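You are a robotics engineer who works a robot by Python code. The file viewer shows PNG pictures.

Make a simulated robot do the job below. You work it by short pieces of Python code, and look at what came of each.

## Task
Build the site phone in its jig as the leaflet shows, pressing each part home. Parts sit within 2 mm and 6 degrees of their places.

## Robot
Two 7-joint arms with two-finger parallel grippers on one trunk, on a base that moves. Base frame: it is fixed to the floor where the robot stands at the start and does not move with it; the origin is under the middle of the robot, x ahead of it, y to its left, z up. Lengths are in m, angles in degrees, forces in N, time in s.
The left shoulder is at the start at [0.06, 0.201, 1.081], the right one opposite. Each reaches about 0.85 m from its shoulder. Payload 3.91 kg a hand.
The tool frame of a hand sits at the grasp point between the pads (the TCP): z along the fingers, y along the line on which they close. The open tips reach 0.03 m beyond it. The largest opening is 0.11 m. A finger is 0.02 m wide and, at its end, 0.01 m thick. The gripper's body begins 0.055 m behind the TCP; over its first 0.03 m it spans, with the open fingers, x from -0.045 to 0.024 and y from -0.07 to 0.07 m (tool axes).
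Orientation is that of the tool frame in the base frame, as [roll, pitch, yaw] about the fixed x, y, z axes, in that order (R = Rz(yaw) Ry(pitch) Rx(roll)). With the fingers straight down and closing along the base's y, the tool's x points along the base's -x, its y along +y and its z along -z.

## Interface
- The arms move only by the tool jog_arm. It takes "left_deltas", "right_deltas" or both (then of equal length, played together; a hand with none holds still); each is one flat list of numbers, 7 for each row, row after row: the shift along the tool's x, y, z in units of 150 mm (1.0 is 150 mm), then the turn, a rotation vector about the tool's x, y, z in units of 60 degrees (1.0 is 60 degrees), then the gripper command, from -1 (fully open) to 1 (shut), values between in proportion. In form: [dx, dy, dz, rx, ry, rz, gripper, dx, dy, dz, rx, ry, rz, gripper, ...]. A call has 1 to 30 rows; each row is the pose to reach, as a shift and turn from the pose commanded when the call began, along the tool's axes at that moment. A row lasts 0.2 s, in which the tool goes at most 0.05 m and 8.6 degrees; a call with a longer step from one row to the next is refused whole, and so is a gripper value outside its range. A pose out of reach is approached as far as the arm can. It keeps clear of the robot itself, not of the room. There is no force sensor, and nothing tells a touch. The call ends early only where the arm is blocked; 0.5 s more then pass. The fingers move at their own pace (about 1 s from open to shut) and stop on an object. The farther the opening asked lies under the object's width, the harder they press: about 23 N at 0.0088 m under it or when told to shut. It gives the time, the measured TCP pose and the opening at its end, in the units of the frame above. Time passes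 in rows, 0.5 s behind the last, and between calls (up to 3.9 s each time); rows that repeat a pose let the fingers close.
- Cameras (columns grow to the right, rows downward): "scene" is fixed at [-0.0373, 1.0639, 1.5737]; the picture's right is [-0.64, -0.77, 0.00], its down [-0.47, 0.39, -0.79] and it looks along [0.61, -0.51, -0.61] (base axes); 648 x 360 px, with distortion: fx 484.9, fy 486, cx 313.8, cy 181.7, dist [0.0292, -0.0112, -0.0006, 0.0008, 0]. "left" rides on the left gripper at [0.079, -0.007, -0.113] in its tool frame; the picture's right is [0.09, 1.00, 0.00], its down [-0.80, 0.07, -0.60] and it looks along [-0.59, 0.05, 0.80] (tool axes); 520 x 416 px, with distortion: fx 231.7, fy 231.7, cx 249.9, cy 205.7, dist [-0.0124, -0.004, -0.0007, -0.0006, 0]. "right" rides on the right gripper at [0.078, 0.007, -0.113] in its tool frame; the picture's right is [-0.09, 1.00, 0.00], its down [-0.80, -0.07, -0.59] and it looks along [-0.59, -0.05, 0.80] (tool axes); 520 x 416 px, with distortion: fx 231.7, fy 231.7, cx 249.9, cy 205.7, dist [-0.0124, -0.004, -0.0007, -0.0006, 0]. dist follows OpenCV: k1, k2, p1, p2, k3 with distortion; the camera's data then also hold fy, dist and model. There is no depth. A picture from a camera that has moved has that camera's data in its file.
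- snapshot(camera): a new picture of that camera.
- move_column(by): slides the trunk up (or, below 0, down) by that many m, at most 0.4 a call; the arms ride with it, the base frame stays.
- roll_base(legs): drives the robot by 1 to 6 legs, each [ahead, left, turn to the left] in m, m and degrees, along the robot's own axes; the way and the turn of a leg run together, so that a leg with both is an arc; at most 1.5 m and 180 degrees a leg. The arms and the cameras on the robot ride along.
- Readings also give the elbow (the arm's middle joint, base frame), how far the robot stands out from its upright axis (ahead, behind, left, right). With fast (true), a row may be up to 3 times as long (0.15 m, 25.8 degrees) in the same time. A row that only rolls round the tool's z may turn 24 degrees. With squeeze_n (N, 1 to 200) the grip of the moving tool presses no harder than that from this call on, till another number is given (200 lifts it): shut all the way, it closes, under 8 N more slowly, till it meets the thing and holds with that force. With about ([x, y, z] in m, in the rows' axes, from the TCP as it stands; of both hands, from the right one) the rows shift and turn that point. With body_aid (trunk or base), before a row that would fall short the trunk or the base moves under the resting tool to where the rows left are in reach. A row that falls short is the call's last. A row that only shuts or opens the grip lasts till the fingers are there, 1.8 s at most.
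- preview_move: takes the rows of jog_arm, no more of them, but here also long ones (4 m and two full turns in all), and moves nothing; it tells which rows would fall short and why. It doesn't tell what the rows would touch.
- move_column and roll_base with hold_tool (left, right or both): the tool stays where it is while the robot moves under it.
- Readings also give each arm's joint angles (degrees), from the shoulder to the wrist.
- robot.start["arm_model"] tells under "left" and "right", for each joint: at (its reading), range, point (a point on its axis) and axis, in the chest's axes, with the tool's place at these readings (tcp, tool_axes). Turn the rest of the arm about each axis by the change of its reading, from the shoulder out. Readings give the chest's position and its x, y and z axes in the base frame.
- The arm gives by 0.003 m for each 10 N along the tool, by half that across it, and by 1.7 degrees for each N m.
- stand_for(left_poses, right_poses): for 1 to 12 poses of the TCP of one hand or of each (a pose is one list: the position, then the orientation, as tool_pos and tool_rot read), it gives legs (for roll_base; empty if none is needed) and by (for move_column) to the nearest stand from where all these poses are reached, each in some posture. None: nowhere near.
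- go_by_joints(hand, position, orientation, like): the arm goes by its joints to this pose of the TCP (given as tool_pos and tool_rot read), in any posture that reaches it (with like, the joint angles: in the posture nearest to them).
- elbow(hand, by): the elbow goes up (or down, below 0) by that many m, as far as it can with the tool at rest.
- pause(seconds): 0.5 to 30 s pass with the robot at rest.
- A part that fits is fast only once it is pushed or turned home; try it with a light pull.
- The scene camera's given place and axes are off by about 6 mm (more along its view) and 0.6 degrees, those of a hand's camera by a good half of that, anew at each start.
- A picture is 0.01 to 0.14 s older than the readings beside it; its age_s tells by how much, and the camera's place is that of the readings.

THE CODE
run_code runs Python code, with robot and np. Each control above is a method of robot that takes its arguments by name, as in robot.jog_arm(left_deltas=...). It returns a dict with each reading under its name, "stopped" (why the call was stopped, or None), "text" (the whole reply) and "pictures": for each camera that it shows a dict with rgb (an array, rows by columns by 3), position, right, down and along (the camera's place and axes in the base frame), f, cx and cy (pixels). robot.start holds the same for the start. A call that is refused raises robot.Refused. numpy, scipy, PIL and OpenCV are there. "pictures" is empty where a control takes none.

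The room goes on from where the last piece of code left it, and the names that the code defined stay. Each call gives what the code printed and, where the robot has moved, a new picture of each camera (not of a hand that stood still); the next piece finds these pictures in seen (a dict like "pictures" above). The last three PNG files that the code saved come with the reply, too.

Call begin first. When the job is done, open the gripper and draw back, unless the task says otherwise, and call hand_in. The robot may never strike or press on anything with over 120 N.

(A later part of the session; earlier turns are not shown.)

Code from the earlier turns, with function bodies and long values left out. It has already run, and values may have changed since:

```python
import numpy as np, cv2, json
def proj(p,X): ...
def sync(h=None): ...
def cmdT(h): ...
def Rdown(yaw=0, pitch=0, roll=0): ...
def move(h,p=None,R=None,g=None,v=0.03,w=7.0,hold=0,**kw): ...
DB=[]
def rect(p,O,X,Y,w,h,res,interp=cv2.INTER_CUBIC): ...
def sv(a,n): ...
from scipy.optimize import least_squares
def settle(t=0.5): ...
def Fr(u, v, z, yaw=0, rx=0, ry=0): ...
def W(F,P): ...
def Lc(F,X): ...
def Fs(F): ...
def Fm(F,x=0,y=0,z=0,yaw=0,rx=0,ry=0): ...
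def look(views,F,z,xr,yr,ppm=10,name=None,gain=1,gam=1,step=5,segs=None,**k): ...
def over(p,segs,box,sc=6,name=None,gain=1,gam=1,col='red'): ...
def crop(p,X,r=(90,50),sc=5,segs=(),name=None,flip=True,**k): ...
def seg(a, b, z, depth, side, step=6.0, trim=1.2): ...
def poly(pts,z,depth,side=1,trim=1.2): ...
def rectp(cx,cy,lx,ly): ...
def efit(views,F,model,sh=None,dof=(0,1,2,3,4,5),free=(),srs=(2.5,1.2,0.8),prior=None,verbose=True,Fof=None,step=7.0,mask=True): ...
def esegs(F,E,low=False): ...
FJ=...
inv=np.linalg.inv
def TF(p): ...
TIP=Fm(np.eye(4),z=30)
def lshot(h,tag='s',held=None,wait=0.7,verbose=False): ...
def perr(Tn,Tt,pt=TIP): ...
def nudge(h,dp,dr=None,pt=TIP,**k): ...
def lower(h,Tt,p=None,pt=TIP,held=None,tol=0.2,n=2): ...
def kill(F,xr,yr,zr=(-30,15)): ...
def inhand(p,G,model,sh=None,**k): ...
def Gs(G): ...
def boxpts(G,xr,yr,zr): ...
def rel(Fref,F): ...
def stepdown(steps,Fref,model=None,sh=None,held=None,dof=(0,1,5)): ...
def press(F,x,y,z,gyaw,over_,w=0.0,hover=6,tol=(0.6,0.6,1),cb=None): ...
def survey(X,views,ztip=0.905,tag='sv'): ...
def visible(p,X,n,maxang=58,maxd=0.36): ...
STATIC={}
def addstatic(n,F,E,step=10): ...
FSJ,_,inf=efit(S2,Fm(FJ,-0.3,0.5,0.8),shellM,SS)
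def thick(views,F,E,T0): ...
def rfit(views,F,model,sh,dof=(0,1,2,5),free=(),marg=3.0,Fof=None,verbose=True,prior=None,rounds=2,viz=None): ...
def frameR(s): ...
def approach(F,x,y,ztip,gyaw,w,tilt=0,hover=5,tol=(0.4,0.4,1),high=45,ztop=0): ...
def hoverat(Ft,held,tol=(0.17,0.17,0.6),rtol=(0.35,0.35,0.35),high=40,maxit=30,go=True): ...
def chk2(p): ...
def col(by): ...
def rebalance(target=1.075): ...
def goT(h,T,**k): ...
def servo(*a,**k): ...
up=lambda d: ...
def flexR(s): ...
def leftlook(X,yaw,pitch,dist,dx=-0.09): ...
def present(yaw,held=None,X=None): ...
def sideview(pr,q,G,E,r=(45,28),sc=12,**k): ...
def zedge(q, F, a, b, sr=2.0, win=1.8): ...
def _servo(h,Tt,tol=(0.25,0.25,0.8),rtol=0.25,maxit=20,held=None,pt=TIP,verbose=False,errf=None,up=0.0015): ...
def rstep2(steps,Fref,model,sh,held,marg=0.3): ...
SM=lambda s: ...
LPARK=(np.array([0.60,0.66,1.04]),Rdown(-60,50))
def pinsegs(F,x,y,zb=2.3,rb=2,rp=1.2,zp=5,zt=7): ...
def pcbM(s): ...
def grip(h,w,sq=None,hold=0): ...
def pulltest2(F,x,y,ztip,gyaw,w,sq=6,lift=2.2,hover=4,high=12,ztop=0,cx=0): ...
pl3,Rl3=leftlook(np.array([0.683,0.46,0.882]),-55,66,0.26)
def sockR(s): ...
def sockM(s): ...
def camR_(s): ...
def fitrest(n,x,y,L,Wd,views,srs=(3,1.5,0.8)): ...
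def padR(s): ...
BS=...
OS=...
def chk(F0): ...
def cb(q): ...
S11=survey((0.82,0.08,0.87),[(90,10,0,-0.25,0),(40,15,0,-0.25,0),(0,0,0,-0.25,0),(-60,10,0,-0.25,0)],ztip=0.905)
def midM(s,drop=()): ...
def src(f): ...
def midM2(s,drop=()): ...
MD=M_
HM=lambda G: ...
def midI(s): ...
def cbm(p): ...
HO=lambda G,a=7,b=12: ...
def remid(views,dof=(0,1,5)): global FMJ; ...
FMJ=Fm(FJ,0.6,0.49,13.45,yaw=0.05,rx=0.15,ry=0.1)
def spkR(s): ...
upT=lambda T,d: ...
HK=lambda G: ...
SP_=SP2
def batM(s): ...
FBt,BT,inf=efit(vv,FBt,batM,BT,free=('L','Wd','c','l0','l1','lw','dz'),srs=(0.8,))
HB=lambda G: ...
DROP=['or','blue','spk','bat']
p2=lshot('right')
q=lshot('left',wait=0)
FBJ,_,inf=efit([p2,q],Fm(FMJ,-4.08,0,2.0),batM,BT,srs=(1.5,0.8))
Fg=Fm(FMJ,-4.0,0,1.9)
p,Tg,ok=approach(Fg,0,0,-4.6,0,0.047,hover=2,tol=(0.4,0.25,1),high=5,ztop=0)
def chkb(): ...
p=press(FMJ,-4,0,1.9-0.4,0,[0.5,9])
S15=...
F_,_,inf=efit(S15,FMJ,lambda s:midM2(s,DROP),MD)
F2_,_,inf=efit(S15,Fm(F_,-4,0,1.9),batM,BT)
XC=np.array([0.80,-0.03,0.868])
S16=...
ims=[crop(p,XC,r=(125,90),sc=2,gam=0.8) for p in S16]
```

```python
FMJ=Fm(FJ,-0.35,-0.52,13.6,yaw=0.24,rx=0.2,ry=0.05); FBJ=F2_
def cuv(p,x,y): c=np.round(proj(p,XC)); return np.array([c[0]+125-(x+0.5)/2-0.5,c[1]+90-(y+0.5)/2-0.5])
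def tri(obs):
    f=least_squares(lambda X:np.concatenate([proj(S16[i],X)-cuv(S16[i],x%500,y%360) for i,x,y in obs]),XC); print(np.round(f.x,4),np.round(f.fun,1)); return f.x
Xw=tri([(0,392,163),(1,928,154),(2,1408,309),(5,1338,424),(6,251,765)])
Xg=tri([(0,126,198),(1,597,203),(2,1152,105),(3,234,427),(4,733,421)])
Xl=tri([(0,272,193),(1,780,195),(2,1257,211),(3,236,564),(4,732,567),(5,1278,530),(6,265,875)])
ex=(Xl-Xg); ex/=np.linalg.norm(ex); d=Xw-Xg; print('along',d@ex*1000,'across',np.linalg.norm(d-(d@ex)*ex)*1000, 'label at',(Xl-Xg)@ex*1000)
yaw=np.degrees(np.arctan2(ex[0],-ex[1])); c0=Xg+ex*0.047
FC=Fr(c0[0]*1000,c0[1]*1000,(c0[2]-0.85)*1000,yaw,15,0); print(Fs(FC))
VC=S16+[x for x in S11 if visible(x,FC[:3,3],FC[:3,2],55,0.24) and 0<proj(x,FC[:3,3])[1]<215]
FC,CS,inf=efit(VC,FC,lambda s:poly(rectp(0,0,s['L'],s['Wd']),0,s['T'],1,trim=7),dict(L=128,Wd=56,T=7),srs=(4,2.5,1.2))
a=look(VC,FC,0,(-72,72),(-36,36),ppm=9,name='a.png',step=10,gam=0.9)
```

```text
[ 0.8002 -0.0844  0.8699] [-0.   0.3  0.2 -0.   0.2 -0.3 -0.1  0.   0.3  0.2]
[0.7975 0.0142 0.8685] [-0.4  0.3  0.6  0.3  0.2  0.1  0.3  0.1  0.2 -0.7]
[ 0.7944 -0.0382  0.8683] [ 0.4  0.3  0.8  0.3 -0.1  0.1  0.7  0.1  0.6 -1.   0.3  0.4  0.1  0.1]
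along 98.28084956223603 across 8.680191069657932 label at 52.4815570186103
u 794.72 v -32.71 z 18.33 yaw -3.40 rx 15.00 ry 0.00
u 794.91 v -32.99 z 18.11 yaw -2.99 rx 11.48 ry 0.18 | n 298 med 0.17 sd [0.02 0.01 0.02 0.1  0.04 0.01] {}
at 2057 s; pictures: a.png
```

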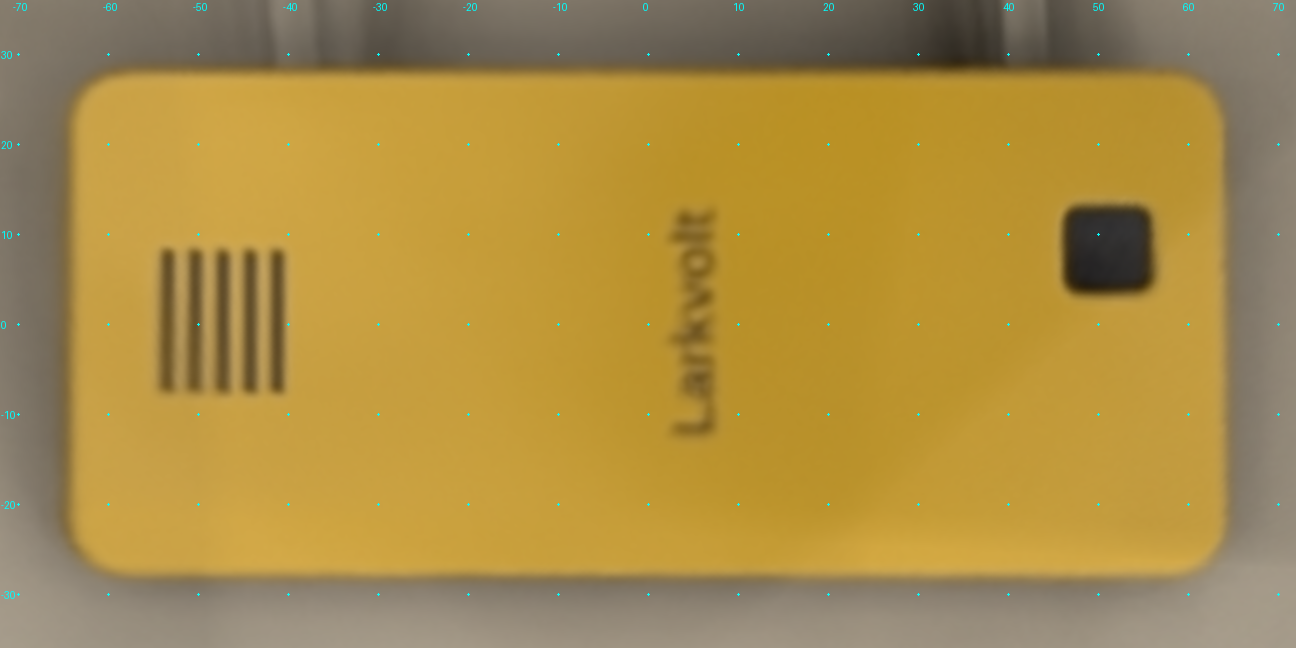

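```python
def covM(s,out=True):
    E=poly(rectp(0,0,s['L'],s['Wd']),-s['e'],s['T']-2*s['e'],1,trim=8) if out else []
    E+=poly(rectp(s['wx'],s['wy'],s['wl'],s['wl']),s['wz'],0,1,trim=1.8)
    for gx in (-6,6):
        x=s['gx']+gx+np.sign(gx)*s['gw']; E+=seg((x,-8),(x,8),0,0,1,trim=1.0)
    return E
CS=dict(L=128,Wd=56,T=7.5,e=0.6,wx=51,wy=8,wl=10,wz=0.2,gx=-47,gw=0.7)
FC1,CS1,inf=efit(VC,Fm(FC,0,0.1,0.4),covM,CS,free=('L','Wd','e','wx','wy','wl','wz','gx','gw'),srs=(1.2,0.8))
print(thick(VC,FC1,covM(CS1)[:4],6.3))
for y in(-28,28): print(np.round(W(FC1,[[x,y,-7.5] for x in(-60,60)])*1000-[0,0,850],1))
sv(np.vstack([np.hstack([crop(S16[i],W(FC1,[x,0,0]),r=(70,45),sc=5,gam=0.9,segs=esegs(FC1,covM(CS1),True)) for i,x in pr]) for pr in(((0,-45),(0,45)),((3,-45),(6,45)))]),'a.png')
for k in STATIC: print(k,end=' ')
```

```text
u 794.83 v -32.86 z 19.19 yaw -3.05 rx 10.64 ry 0.08 | n 349 med 0.10 sd [0.03 0.01 0.1  0.09 0.04 0.01] {'L': '127.61+-0.05', 'Wd': '55.53+-0.02', 'e': '0.44+-0.11', 'wx': '51.00+-0.04', 'wy': '8.14+-0.03', 'wl': '9.87+-0.04', 'wz': '-0.17+-0.14', 'gx': '-47.14+-0.05', 'gw': '0.87+-0.04'}
(array([7.59, 7.81, 7.89]), 6)
[[771.9  28.5   6.7]
 [765.5 -91.4   6.6]]
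[[826.9  25.5  17.1]
 [820.5 -94.3  16.9]]
plate label mat p95 p150 r1 key dsp s1 s2 r2 p40
at 2057 s; pictures: a.png
```

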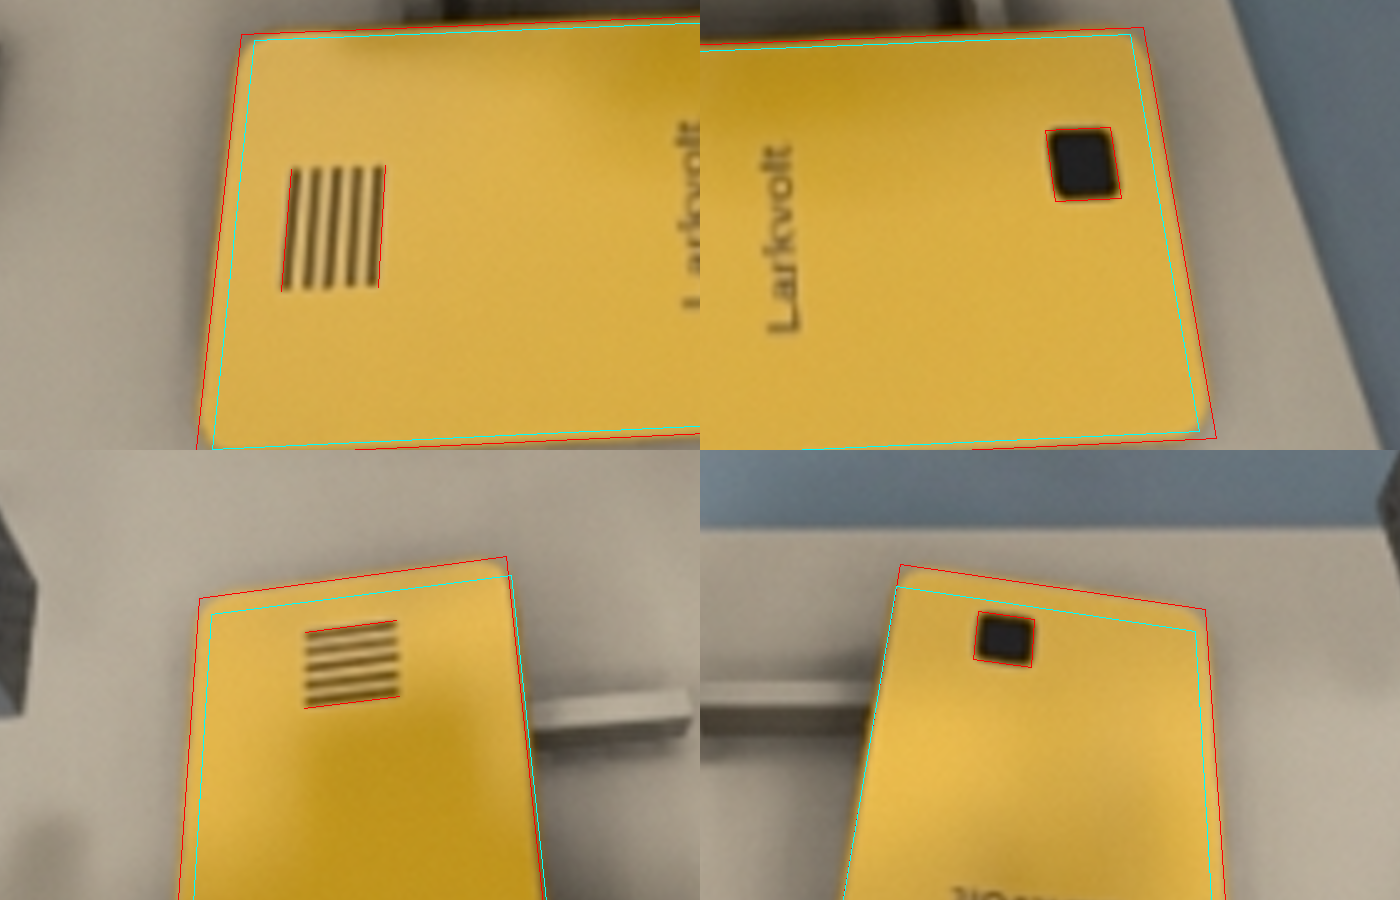

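```python
FC=FC1; CS=CS1; CS['T']=8.2
addstatic('cov',FC,covM(CS),step=8)
move('right',[0.78,-0.03,0.97],Rdown(0),v=0.025,g=0.066); rebalance()
p,Tg,ok=approach(FC,0,0,-4.8,0,0.065,hover=5,ztop=0,tol=(0.35,0.5,1),high=25)
print('outer tips z',[np.round((Tg@np.array([0,s_*0.0425,0.0296,1]))[2]*1000-850,1) for s_ in(-1,1)])
p=lower('right',Tg,p,tol=0.4)
dp,dr=perr(TF(p),Tg,TIP)
if abs(dp[0])>0.0005: p,ok=servo('right',Tg,tol=(0.4,1.0,0.6),rtol=0.4,maxit=10)
Fq,_,inf=efit([p],FC,covM,CS,dof=(0,1,5),srs=(1.0,0.8)); G0=inv(TF(p))@Fq; print(Gs(G0))
Gb0,inf=inhand(p,G0,covM,CS,srs=(1.0,0.8)); print('bias',np.round(rel(G0,Gb0),2))
sv(over(p,esegs(Fq,covM(CS)),(100,30,400,260),sc=4,gam=0.8),'a.png')
```

```text
servo True its 1 n (3, 59) med 0.14 first [-0.53  3.   -0.93  0.02 -0.19  0.09] last [ 0.18  0.04  0.22  0.03 -0.22  0.08] sd 
servo True its 4 n (3, 53) med 0.15 first [-0.08 -1.57  0.55  0.03 -0.19  0.08] last [-0.23  0.34  0.25  0.03 -0.21  0.1 ] sd 
outer tips z [np.float64(22.7), np.float64(7.0)]
lowered: err [-0.41 -0.28 -0.24] [ 0.03 -0.2   0.1 ] n (3, 44)
u 794.88 v -32.88 z 19.20 yaw -3.14 rx 10.64 ry 0.10 | n 29 med 0.13 sd [0.04 0.03 0.04] {}
in tool: [ 0.32  0.4  25.36] rot [ 0.19 -0.06  0.  ]
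u 794.82 v -32.90 z 19.05 yaw -3.17 rx 11.55 ry -0.12 | n 29 med 0.11 sd [0.04 0.06 0.12 0.59 0.16 0.05] {}
bias [ 0.02 -0.09 -0.13  0.91 -0.23  0.01]
at 2075 s; pictures: scene, right, left, a.png
```

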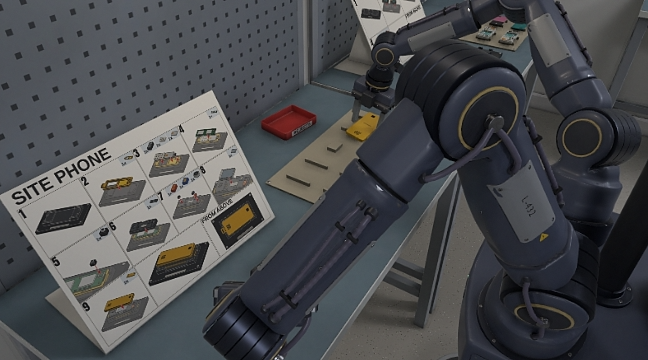

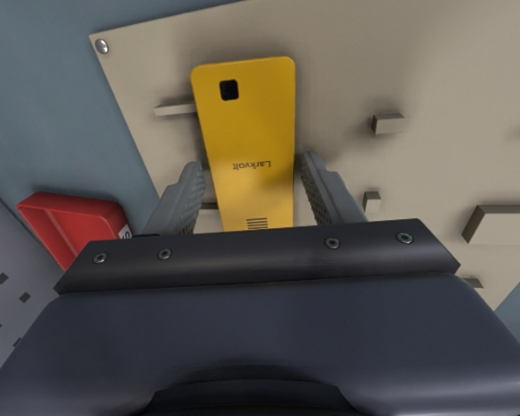

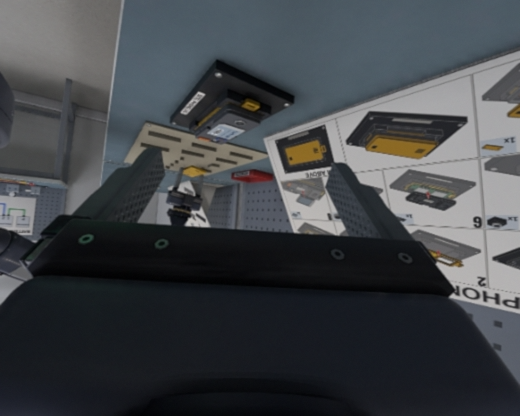

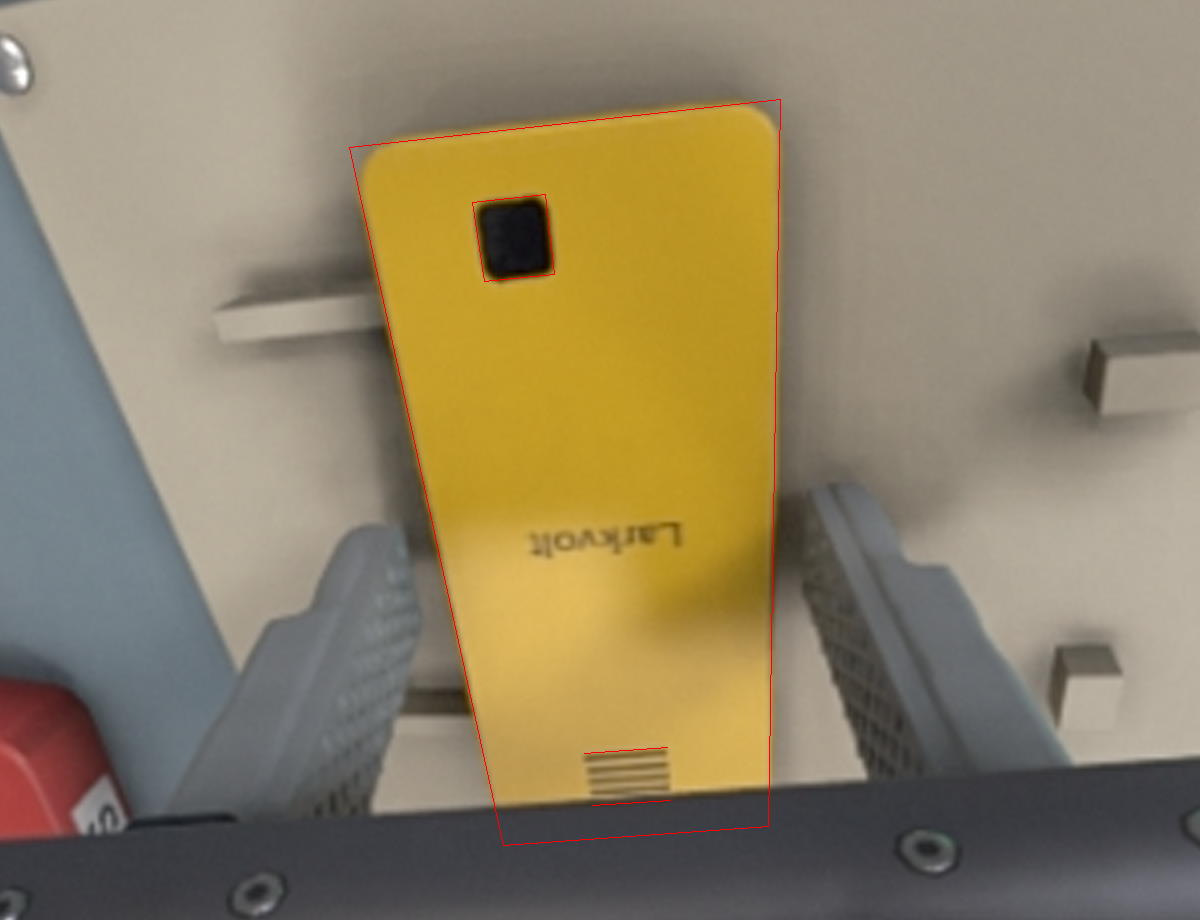

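```python
STATIC.pop('cov',None); print('killed',kill(FC,(-68,68),(-31,31),(-9,5)))
HC=lambda G:[boxpts(G,(-66,66),(-30,30),(-9,1))]
print(grip('right',0.0,16))
p=lshot('right',held=HC(G0)); Ga,inf=inhand(p,G0,covM,CS,srs=(1.5,0.8)); print('closed',np.round(rel(Gb0,Ga),2))
col(0.012); p=lshot('right',held=HC(G0)); Ga,inf=inhand(p,G0,covM,CS,srs=(1.5,0.8)); print('lifted',np.round(rel(Gb0,Ga),2),p['w'])
nudge('right',np.array([0,0,0.04]),v=0.012)
p=lshot('right',held=HC(G0)); Ga,inf=inhand(p,G0,covM,CS,srs=(1.5,0.8)); print('lifted',np.round(rel(Gb0,Ga),2),p['w'])
Gc,inf=inhand(p,G0,covM,CS,srs=(1.5,0.8),dof=(0,1,2,4,5)); print('lifted5',np.round(rel(G0,Gc),2),Gs(Gc))
sv(over(p,esegs(TF(p)@Ga,covM(CS)),(100,30,400,260),sc=4,gam=0.8),'a.png')
```

```text
killed 4
0.055
u 794.80 v -32.31 z 19.55 yaw -3.12 rx 11.11 ry -0.35 | n 25 med 0.06 sd [0.04 0.06 0.12 0.59 0.16 0.04] {}
closed [-1.05  0.19  0.3  -0.49 -0.3   0.14]
u 794.87 v -32.43 z 31.57 yaw -3.14 rx 10.74 ry -0.32 | n 31 med 0.08 sd [0.04 0.06 0.13 0.59 0.17 0.04] {}
lifted [-1.03  0.2   0.35 -0.86 -0.29  0.11] 0.055
u 795.32 v -33.91 z 72.70 yaw -2.92 rx 13.02 ry 0.55 | n 23 med 0.09 sd [0.39 0.09 0.21 0.88 0.34 0.07] {}
lifted [0.43 0.17 1.46 1.48 0.58 0.15] 0.055
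u 795.53 v -34.12 z 72.75 yaw -2.95 rx 10.63 ry 0.92 | n 23 med 0.11 sd [0.39 0.04 0.22 0.35 0.06] {}
lifted5 [0.65 0.28 1.35 0.   0.71 0.07] in tool: [ 0.96  0.13 24.01] rot [ 0.19 -0.77 -0.07]
at 2082 s; pictures: scene, right, left, a.png
```

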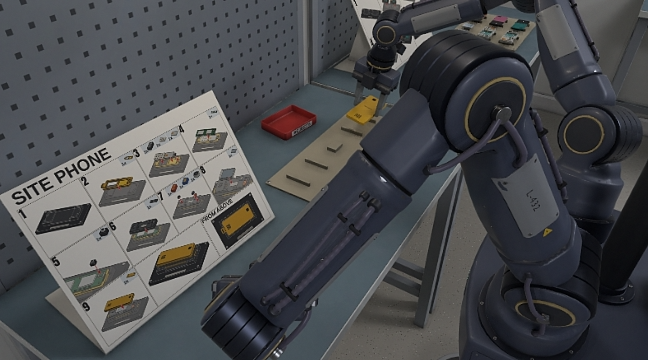

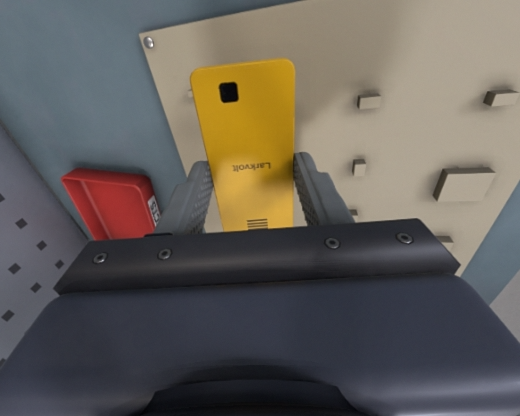

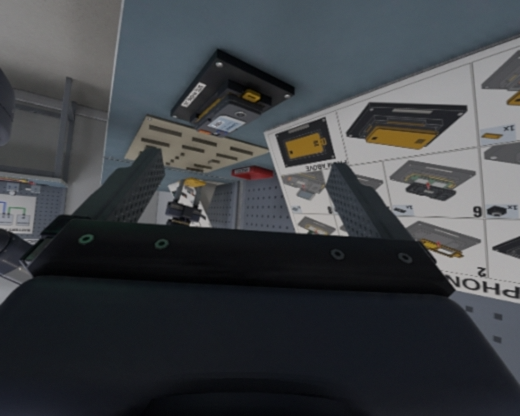

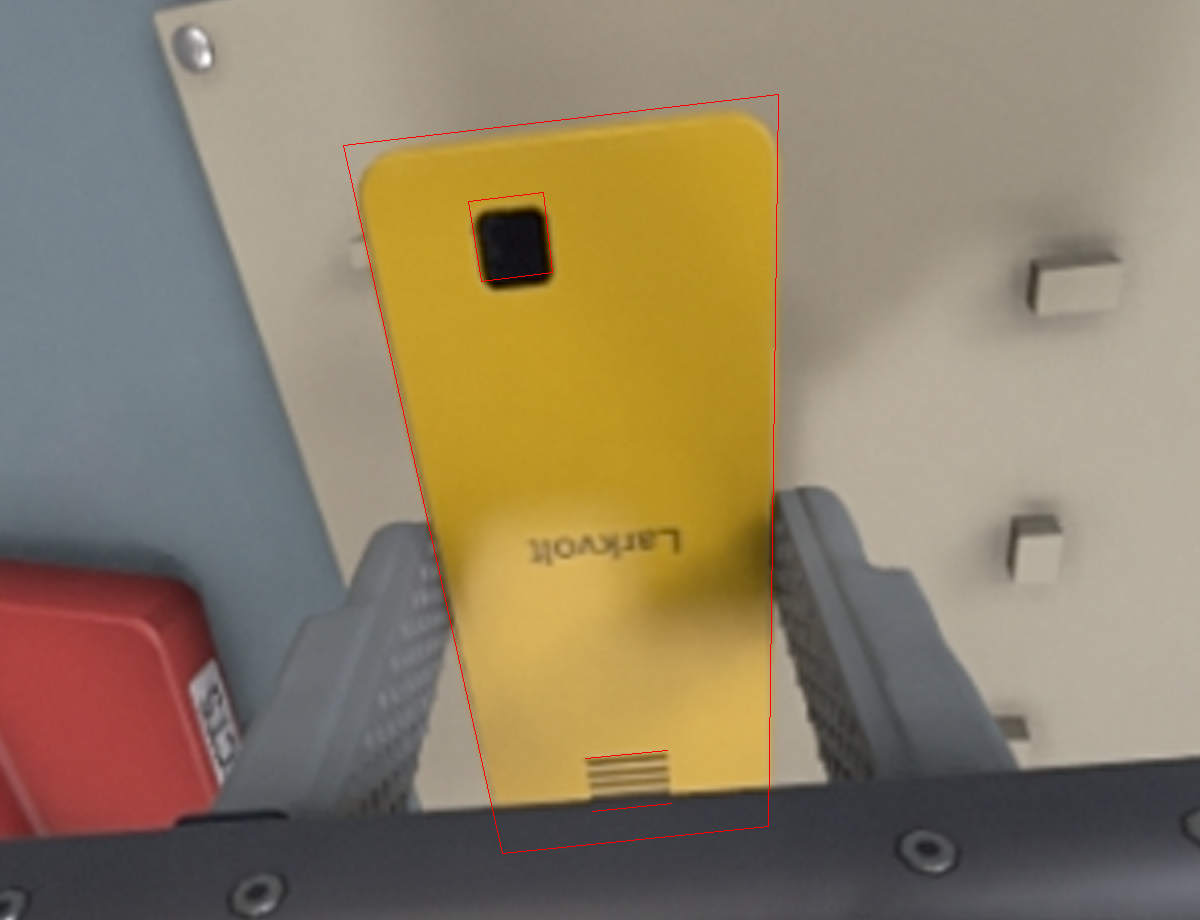

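```python
G1=Fm(G0,-1.03,0.2,0.3,ry=-0.3,yaw=0.1)
rr=[x for x in DB if x['cam']=='right'][-4:]
for x,g_ in zip(rr,(G0,G1,G1,G1)):
    Gc,inf=inhand(x,g_,covM,CS,srs=(1.5,0.8),dof=(0,1,2,4,5),verbose=False); print(np.round(rel(G0,Gc),2),inf['n'],round(inf['med'],2))
    if g_ is G0: Gb0=Gc
G=G0@inv(Gb0)@Gc; Gref=Gc; held=HC(G); print(Gs(G))
move('right',[0.74,0.15,0.985],Rdown(88),v=0.02,w=5); rebalance()
addstatic('mid',FMJ,midM2(MD,DROP),step=7); STATIC.pop('mid')
VV=[]
for dx,dy,yw in((60,15,-80),(-25,-64,0),(-25,60,0)):
    goT('right',Fm(FMJ,dx,dy,45,yaw=yw)@inv(G),v=0.02,w=6); VV.append(lshot('right',held=held))
print([x['nlm'] for x in VV])
def phoneM(s):
    E=midM2(MD,DROP); Fb=Fm(np.eye(4),-3.95,-0.02,1.75)
    return E+[(e[0]+[-3.95,-0.02],e[1]+[-3.95,-0.02],e[2]+1.75,min(e[3],1.75),e[4],e[5]) for e in batM(BT)]
for x in VV:
    Fa,_,i1=efit([x],FMJ,phoneM,{},dof=(0,1,5),srs=(1.5,0.8),verbose=False); print(np.round(rel(FJ,Fa),2),i1['n'],round(i1['med'],2))
Fa,_,i1=efit(VV,FMJ,phoneM,{},dof=(0,1,5),srs=(1.5,0.8)); print(np.round(rel(FJ,Fa),2))
Fa2,_,i1=efit(S15,FMJ,phoneM,{},dof=(0,1,5),srs=(1.5,0.8)); print(np.round(rel(FJ,Fa2),2))
sv(np.hstack([over(x,esegs(Fa,phoneM({})),(90,0,420,240),sc=2,gam=0.7) for x in VV[1:]]),'a.png')
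```

```text
[ 0.02  0.   -0.07  0.   -0.26 -0.01] 29 0.08
[-0.98  0.13  0.26 -0.   -0.54  0.15] 31 0.09
[-1.    0.12  0.23 -0.   -0.51  0.11] 31 0.08
[-0.9   0.27  1.   -0.   -0.32  0.13] 31 0.16
in tool: [-0.6   0.13 24.29] rot [ 0.19  0.   -0.14]
resync [3.  2.7 0.6]
[(15, 76), (4, 11), (24, 25)]
[-0.34 -0.56 13.6   0.2   0.05  0.35] 45 0.07
[-0.47 -0.54 13.6   0.2   0.05  0.16] 64 0.07
[-0.39 -0.63 13.6   0.2   0.05  0.33] 67 0.1
u 682.44 v 450.17 z 38.05 yaw -0.23 rx 0.20 ry 0.05 | n 176 med 0.11 sd [0.01 0.01 0.02] {}
[-0.39 -0.59 13.6   0.2   0.05  0.26]
u 682.53 v 450.15 z 38.05 yaw -0.24 rx 0.20 ry 0.05 | n 342 med 0.17 sd [0.01 0.01 0.02] {}
[-0.37 -0.5  13.6   0.2   0.05  0.25]
at 2095 s; pictures: scene, right, a.png
```

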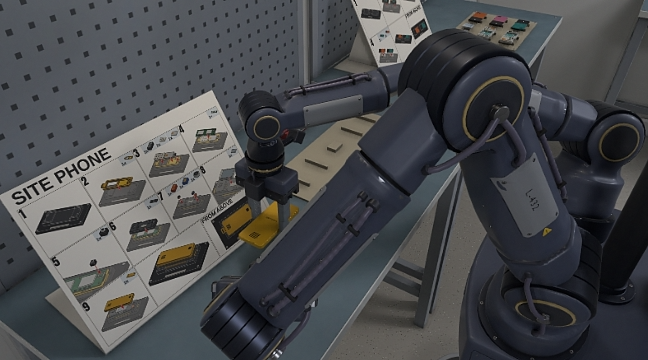

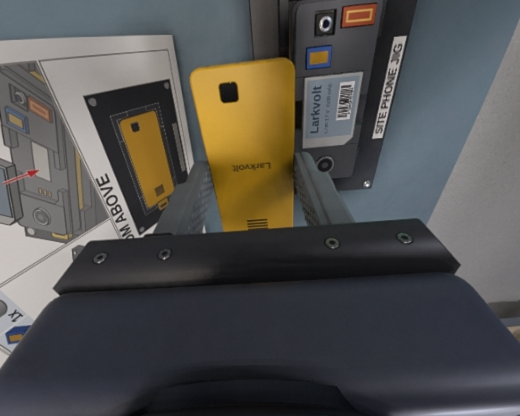

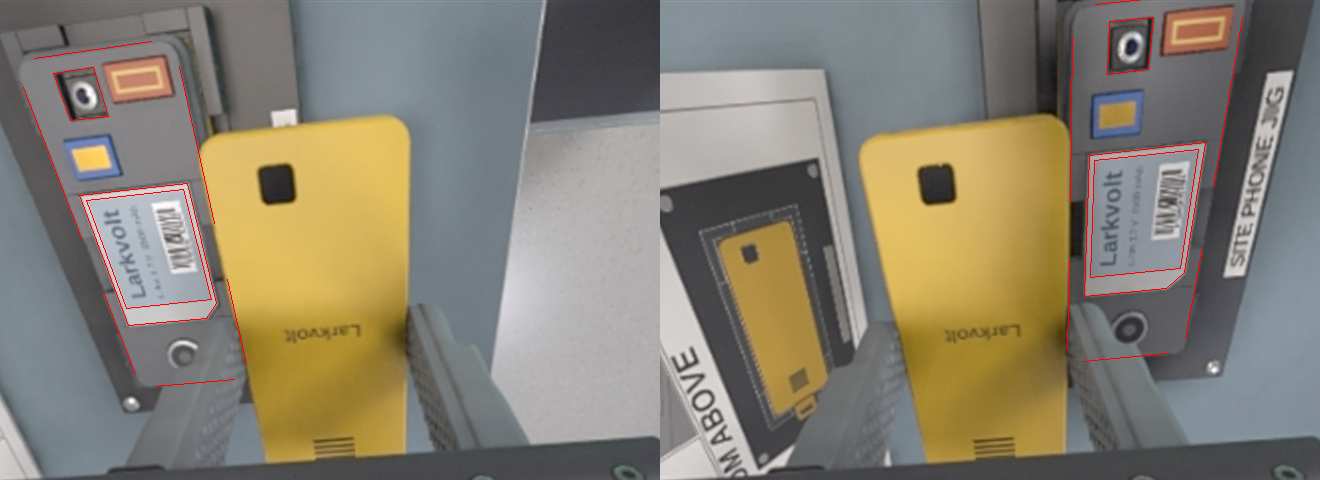

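```python
FMJ=Fm(FJ,-0.38,-0.55,13.55,yaw=0.26,rx=0.15,ry=0.05)
G=Fm(G0,-1.02,0.14,0.32,ry=-0.26,yaw=0.13); held=HC(G); print(Gs(G))
for x in VV:
    Gc,inf=inhand(x,G,covM,CS,srs=(1.5,0.8),dof=(0,1,2,4,5),verbose=False); print(np.round(rel(G,Gc),2),inf['n'],round(inf['med'],2))
goT('right',Fm(FMJ,0,0,45)@inv(G),v=0.015); rebalance()
move('left',pl3,Rl3,v=0.025); sync()
Fgoal=Fm(FMJ,0,0,3.8)
p,ok=hoverat(Fm(Fgoal,z=4.5+2.4),held,tol=(0.18,0.18,0.8),rtol=(0.3,0.3,0.18),high=15,maxit=45)
e=rel(Fgoal,TF(p)@G); print(np.round(e,2))
Gc,inf=inhand(p,G,covM,CS,srs=(1.5,0.8),dof=(0,1,2,4,5),verbose=False); print('slip',np.round(rel(G,Gc),2))
q=lshot('left',wait=0)
Fq,_,inf=efit([q],TF(p)@G,covM,CS,dof=(2,4),srs=(2,1.0)); print('left',np.round(rel(TF(p)@G,Fq),2))
sv(np.vstack([crop(q,W(FMJ,[-10,0,0]),r=(100,45),sc=6,gam=0.6,segs=esegs(TF(p)@G,covM(CS)[:4],True)),over(p,esegs(TF(p)@G,covM(CS)),(130,30,370,130),sc=5,gam=0.7)]),'a.png')
```

```text
in tool: [-0.7   0.26 25.04] rot [ 0.19  0.2  -0.13]
[ 0.14  0.06  0.51 -0.   -0.08  0.01] 31 0.07
[ 0.08 -0.09  0.73  0.    0.2   0.14] 30 0.08
[ 0.07 -0.13  0.67 -0.   -0.15  0.11] 31 0.11
servo False its 5 n (16, 20) med 0.12 first [-0.9   1.72  0.31  0.05 -0.12  0.13] last [-0.59 -1.22 -0.34  0.05 -0.14  0.12] sd 
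servo True its 11 n (16, 20) med 0.11 first [-0.37 -0.79 -1.03  0.03 -0.08  0.14] last [-0.13  0.04  0.23  0.06 -0.11  0.13] sd [0.44 0.56 0.57 0.02 0.02 0.01]
[ 0.04  0.13  6.67 -0.11 -0.07 -0.13]
slip [ 0.06 -0.11  1.34  0.    0.62  0.06]
u 682.59 v 450.11 z 48.55 yaw -0.37 rx 0.04 ry -0.20 | n 42 med 0.22 sd [0.05 0.05] {}
left [ 0.    0.    0.07 -0.   -0.18  0.  ]
at 2124 s; pictures: scene, right, left, a.png
```

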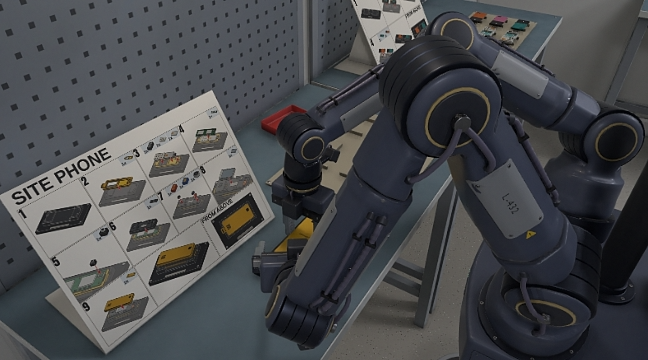

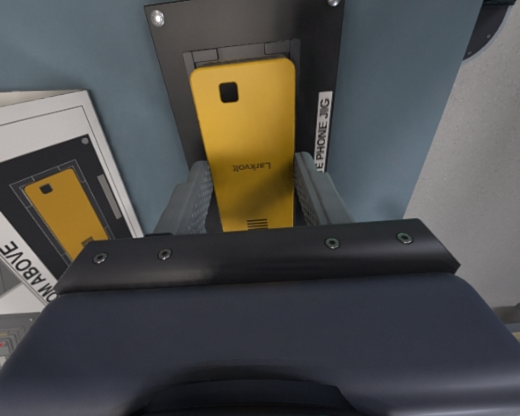

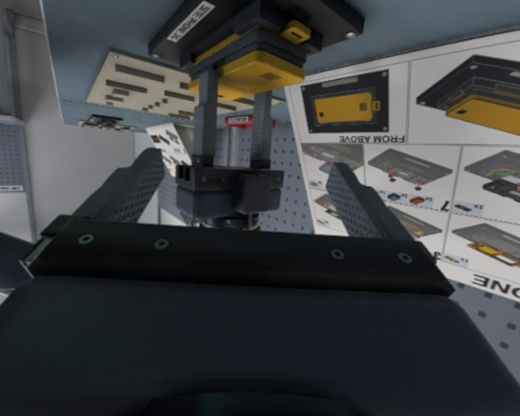

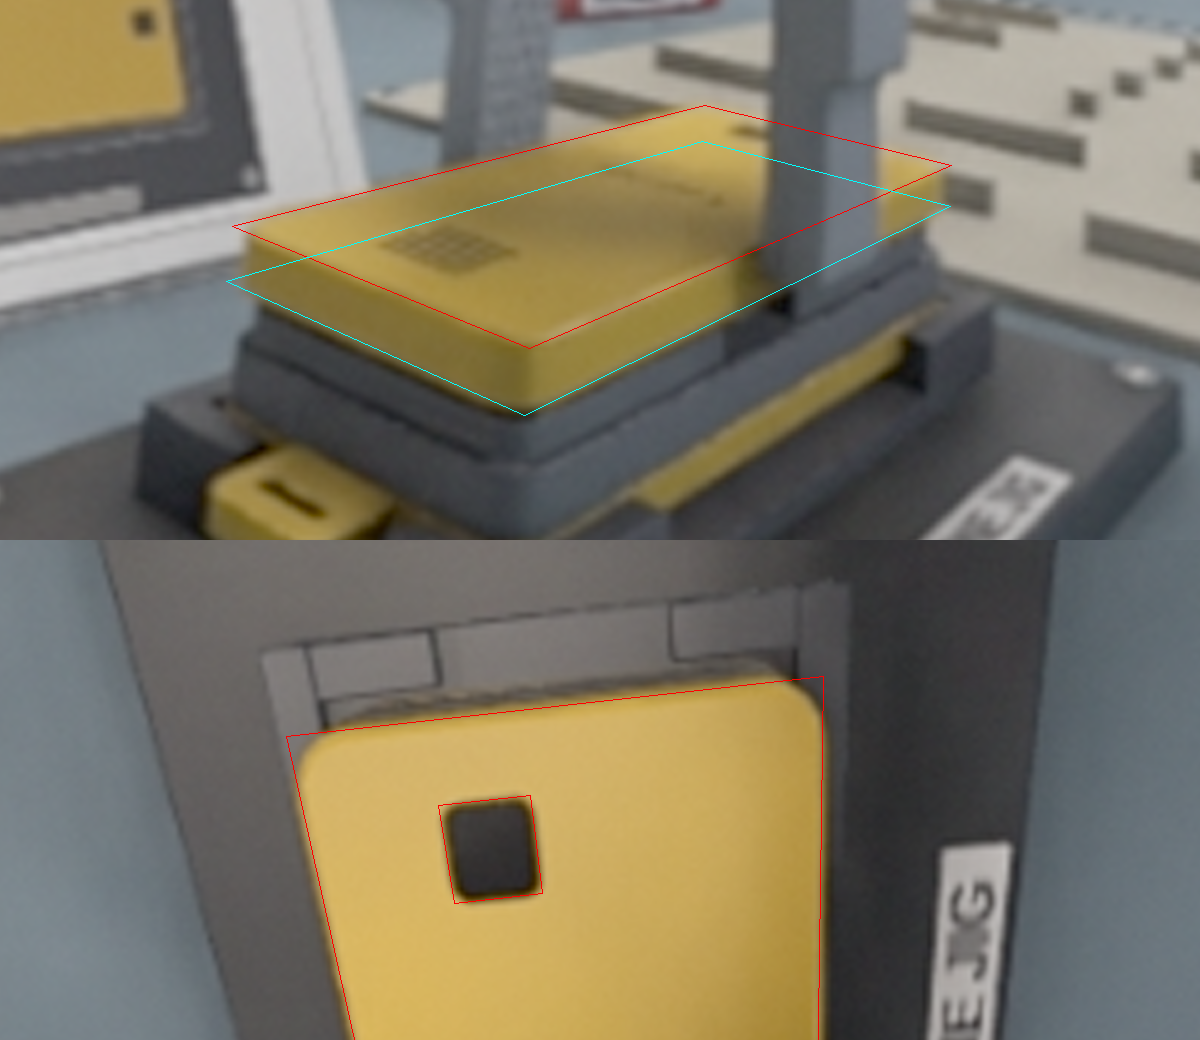

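```python
ims=[]
for s_ in (4.0,2.2,1.5):
    p=stepdown([s_],Fgoal,covM,CS,held=held); q=lshot('left',wait=0)
    Fq,_,inf=efit([q],TF(p)@G,covM,CS,dof=(2,4),srs=(2.5,1.0),verbose=False); d=rel(TF(p)@G,Fq); print('   left dz,ry',np.round(d[[2,4]],2))
    ims.append(crop(q,W(FMJ,[-10,0,-2]),r=(95,36),sc=5,gam=0.6))
    if abs(d[4])>0.8 or d[2]>0.8: break
sv(np.vstack(ims),'a.png')
```

```text
down 4.0 [-0.32 -0.32  2.49 -0.09 -0.1  -0.13] n (17, 20) w 0.055  slip [-0.08  0.02 -0.06] med 0.24 n 31
   left dz,ry [ 0.25 -0.25]
down 2.2 [-0.42 -0.1   0.61 -0.09 -0.15 -0.1 ] n (17, 20) w 0.055  slip [-0.1   0.06 -0.11] med 0.26 n 31
   left dz,ry [ 0.19 -0.2 ]
down 1.5 [ 0.02 -0.04 -0.13 -0.18 -0.12 -0.1 ] n (16, 20) w 0.055  slip [-0.16  0.07 -0.13] med 0.26 n 31
   left dz,ry [ 0.11 -0.24]
at 2128 s; pictures: scene, right, left, a.png
```

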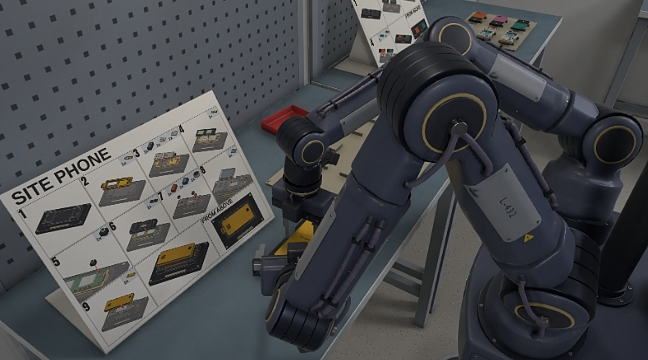

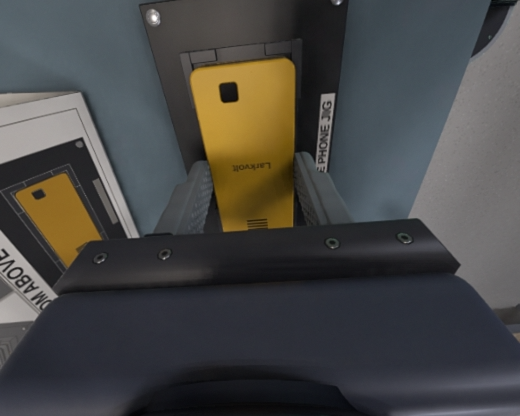

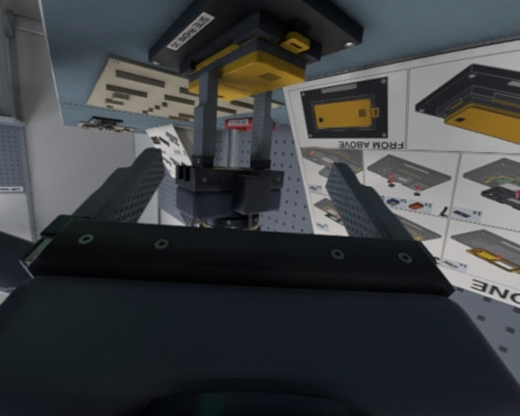

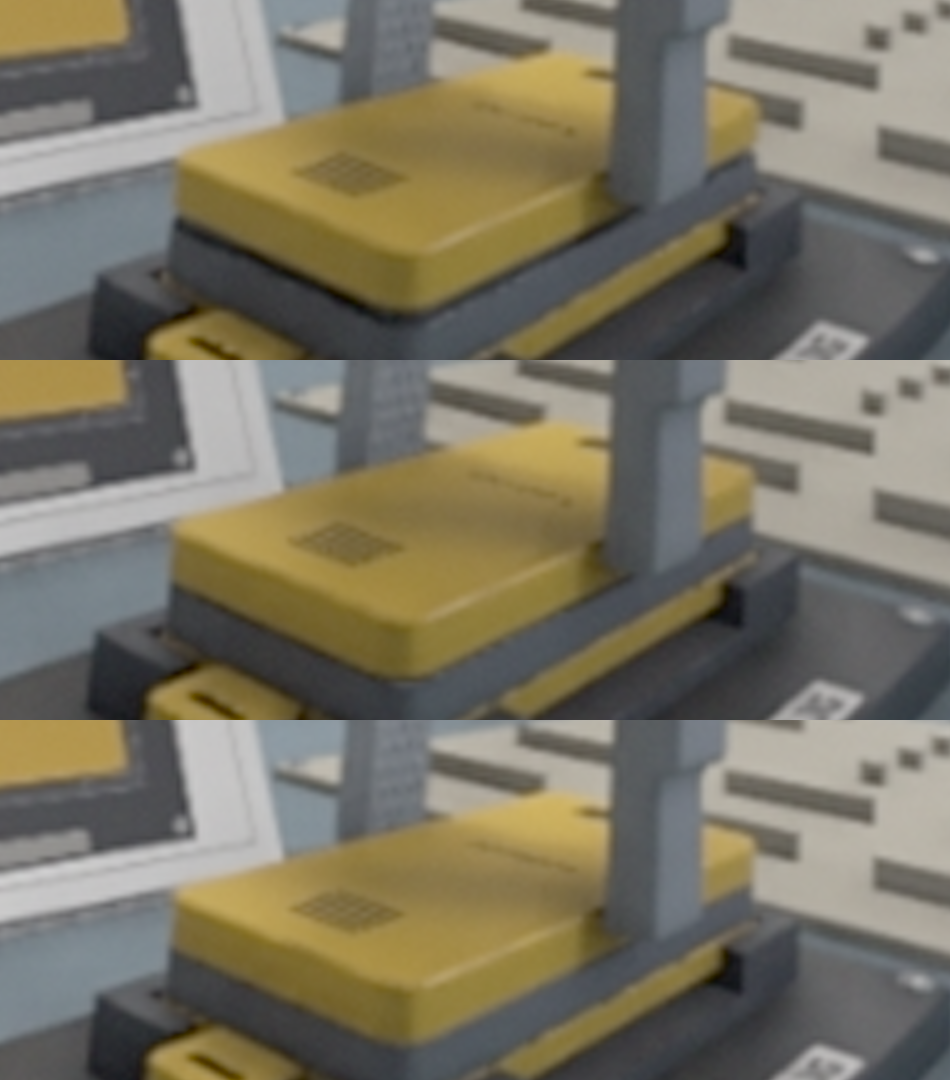

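```python
p=stepdown([1.5],Fgoal,covM,CS,held=held); col(0.0018)
print(grip('right',0.068)); col(0.016)
p=lshot('right'); q=lshot('left',wait=0)
FCJ,_,inf=efit([p,q],Fgoal,covM,CS,srs=(2,1,0.8)); print('cover in jig',np.round(rel(FJ,FCJ),2))
move('right',g=0.0,squeeze_n=20,hold=3); settle(1.0)
CB=[]
def cbc(p): CB.append((p,lshot('left',wait=0)))
p=press(Fgoal,0,0,-0.4,0,[0.5,4,9,15],cb=cbc)
p=press(Fgoal,34,0,-0.4,0,[0.5,6,12])
sv(np.vstack([crop(q,W(FMJ,[-10,0,-2]),r=(95,36),sc=5,gam=0.6) for p,q in (CB[0],CB[-1])]),'a.png')
```

```text
down 1.5 [ 0.01 -0.01 -0.16 -0.17 -0.11 -0.1 ] n (16, 20) w 0.055  slip [-0.16  0.15 -0.2 ] med 0.21 n 28
0.0683
u 682.28 v 450.22 z 41.81 yaw -0.28 rx 0.45 ry -0.20 | n 88 med 0.22 sd [0.04 0.02 0.04 0.09 0.05 0.03] {}
cover in jig [-0.44 -0.76 17.36  0.45 -0.2   0.22]
servo True its 4 n (25, 35) med 0.12 first [-0.53  0.9  -0.87  0.22 -0.21 -0.21] last [ 0.14 -0.28  0.01  0.25 -0.21 -0.2 ] sd 
 aim 0.5 under: tip [-0.05 -0.05 -0.61] force ~1 N n (24, 35) tilt [-0.2   0.19 -0.22]
 aim 4.0 under: tip [-0.06  0.08 -0.81] force ~12 N n (24, 35) tilt [-0.19  0.21 -0.2 ]
 aim 9.0 under: tip [-0.06  0.15 -0.97] force ~28 N n (24, 35) tilt [-0.03  0.11 -0.19]
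 aim 15.0 under: tip [-0.08  0.19 -1.28] force ~47 N n (24, 35) tilt [ 0.32 -0.14 -0.11]
servo True its 0 n (23, 40) med 0.19 first [-0.3  -0.28 -0.45  0.09 -0.05 -0.14] last [-0.3  -0.28 -0.45  0.09 -0.05 -0.14] sd 
 aim 0.5 under: tip [34.31  0.66 -0.56] force ~1 N n (21, 38) tilt [-0.04  0.1  -0.14]
 aim 6.0 under: tip [34.31  0.59 -0.95] force ~18 N n (21, 38) tilt [ 0.17 -0.   -0.08]
 aim 12.0 under: tip [34.29  0.68 -0.95] force ~38 N n (21, 38) tilt [ 0.14 -0.01 -0.1 ]
at 2160 s; pictures: scene, right, left, a.png
```

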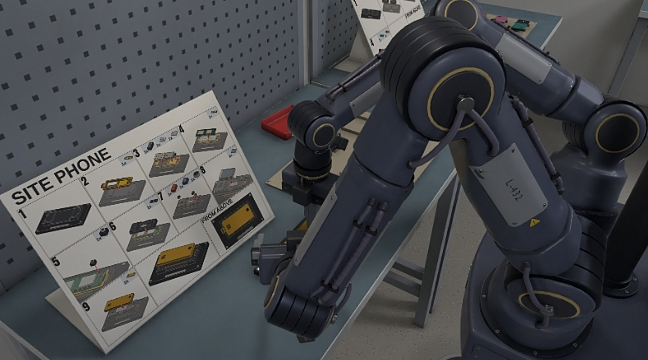

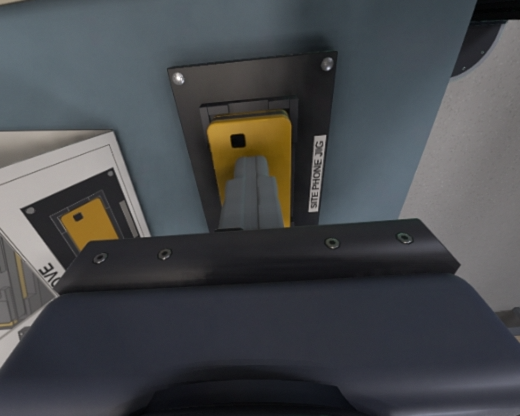

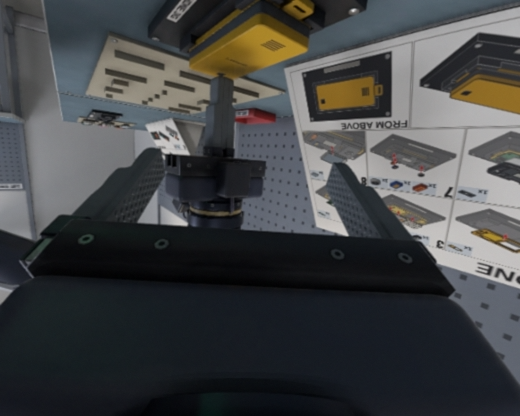

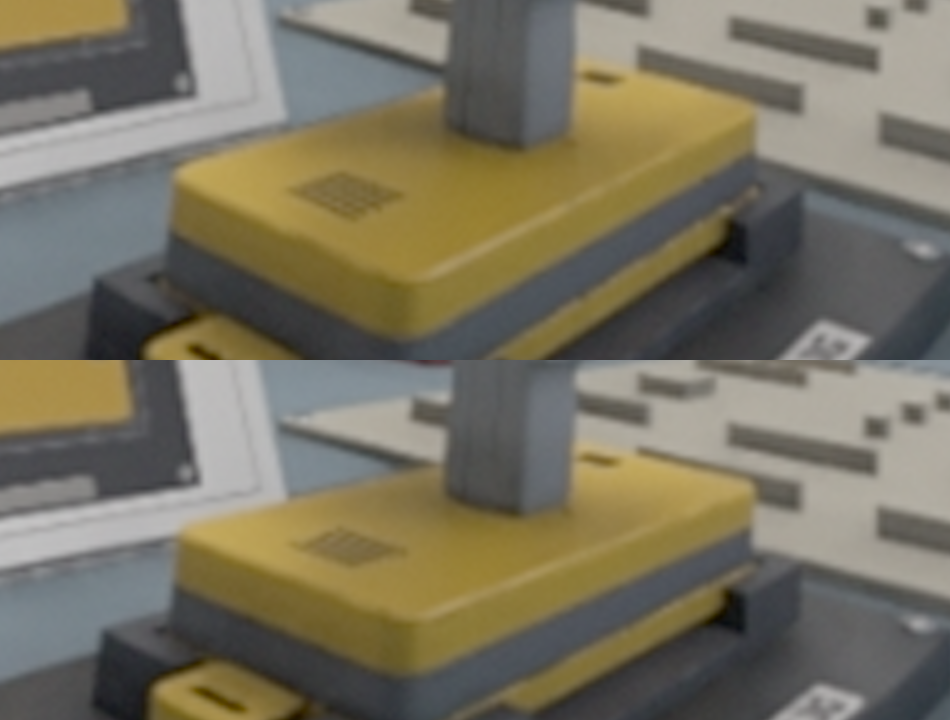

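```python
col(0.008); rebalance()
c,R=cmdT('right'); move('right',c+[0,0,0.006],R,v=0.01); grip('right',0.07)
out=pulltest2(Fgoal,0,0,-5.8,0,0.068,sq=8,lift=2.5,hover=4,high=8,ztop=0,cx=-10)
```

```text
resync [-1.8  3.1  0.4]
servo True its 0 n (15, 18) med 0.15 first [ 1.02 -0.91 -0.39  0.17  0.15  0.36] last [ 1.02 -0.91 -0.39  0.17  0.15  0.36] sd 
servo True its 1 n (15, 17) med 0.11 first [ 0.89 -1.59  0.03  0.21  0.15  0.38] last [ 0.21  0.31 -0.29  0.27  0.04 -0.17] sd 
lowered: err [ 0.75 -0.15  0.25] [ 0.27  0.04 -0.17] n (14, 17)
grip 0.0558
  tip [ 0.28  0.18 -6.16] shell in jig [-1.47 -1.44  1.63  0.04 -0.33  0.12] w 0.0558 28 0.13 (4, 58)
  tip [ 0.61  0.11 -4.97] shell in jig [-1.08 -1.57  2.95  0.04 -0.31  0.13] w 0.0558 29 0.15 (4, 58)
  tip [ 0.61  0.17 -6.09] shell in jig [-1.12 -1.46  1.71  0.04 -0.27  0.11] w 0.0558 25 0.15 (4, 58)
at 2181 s; pictures: scene, right, left, pull.png
```

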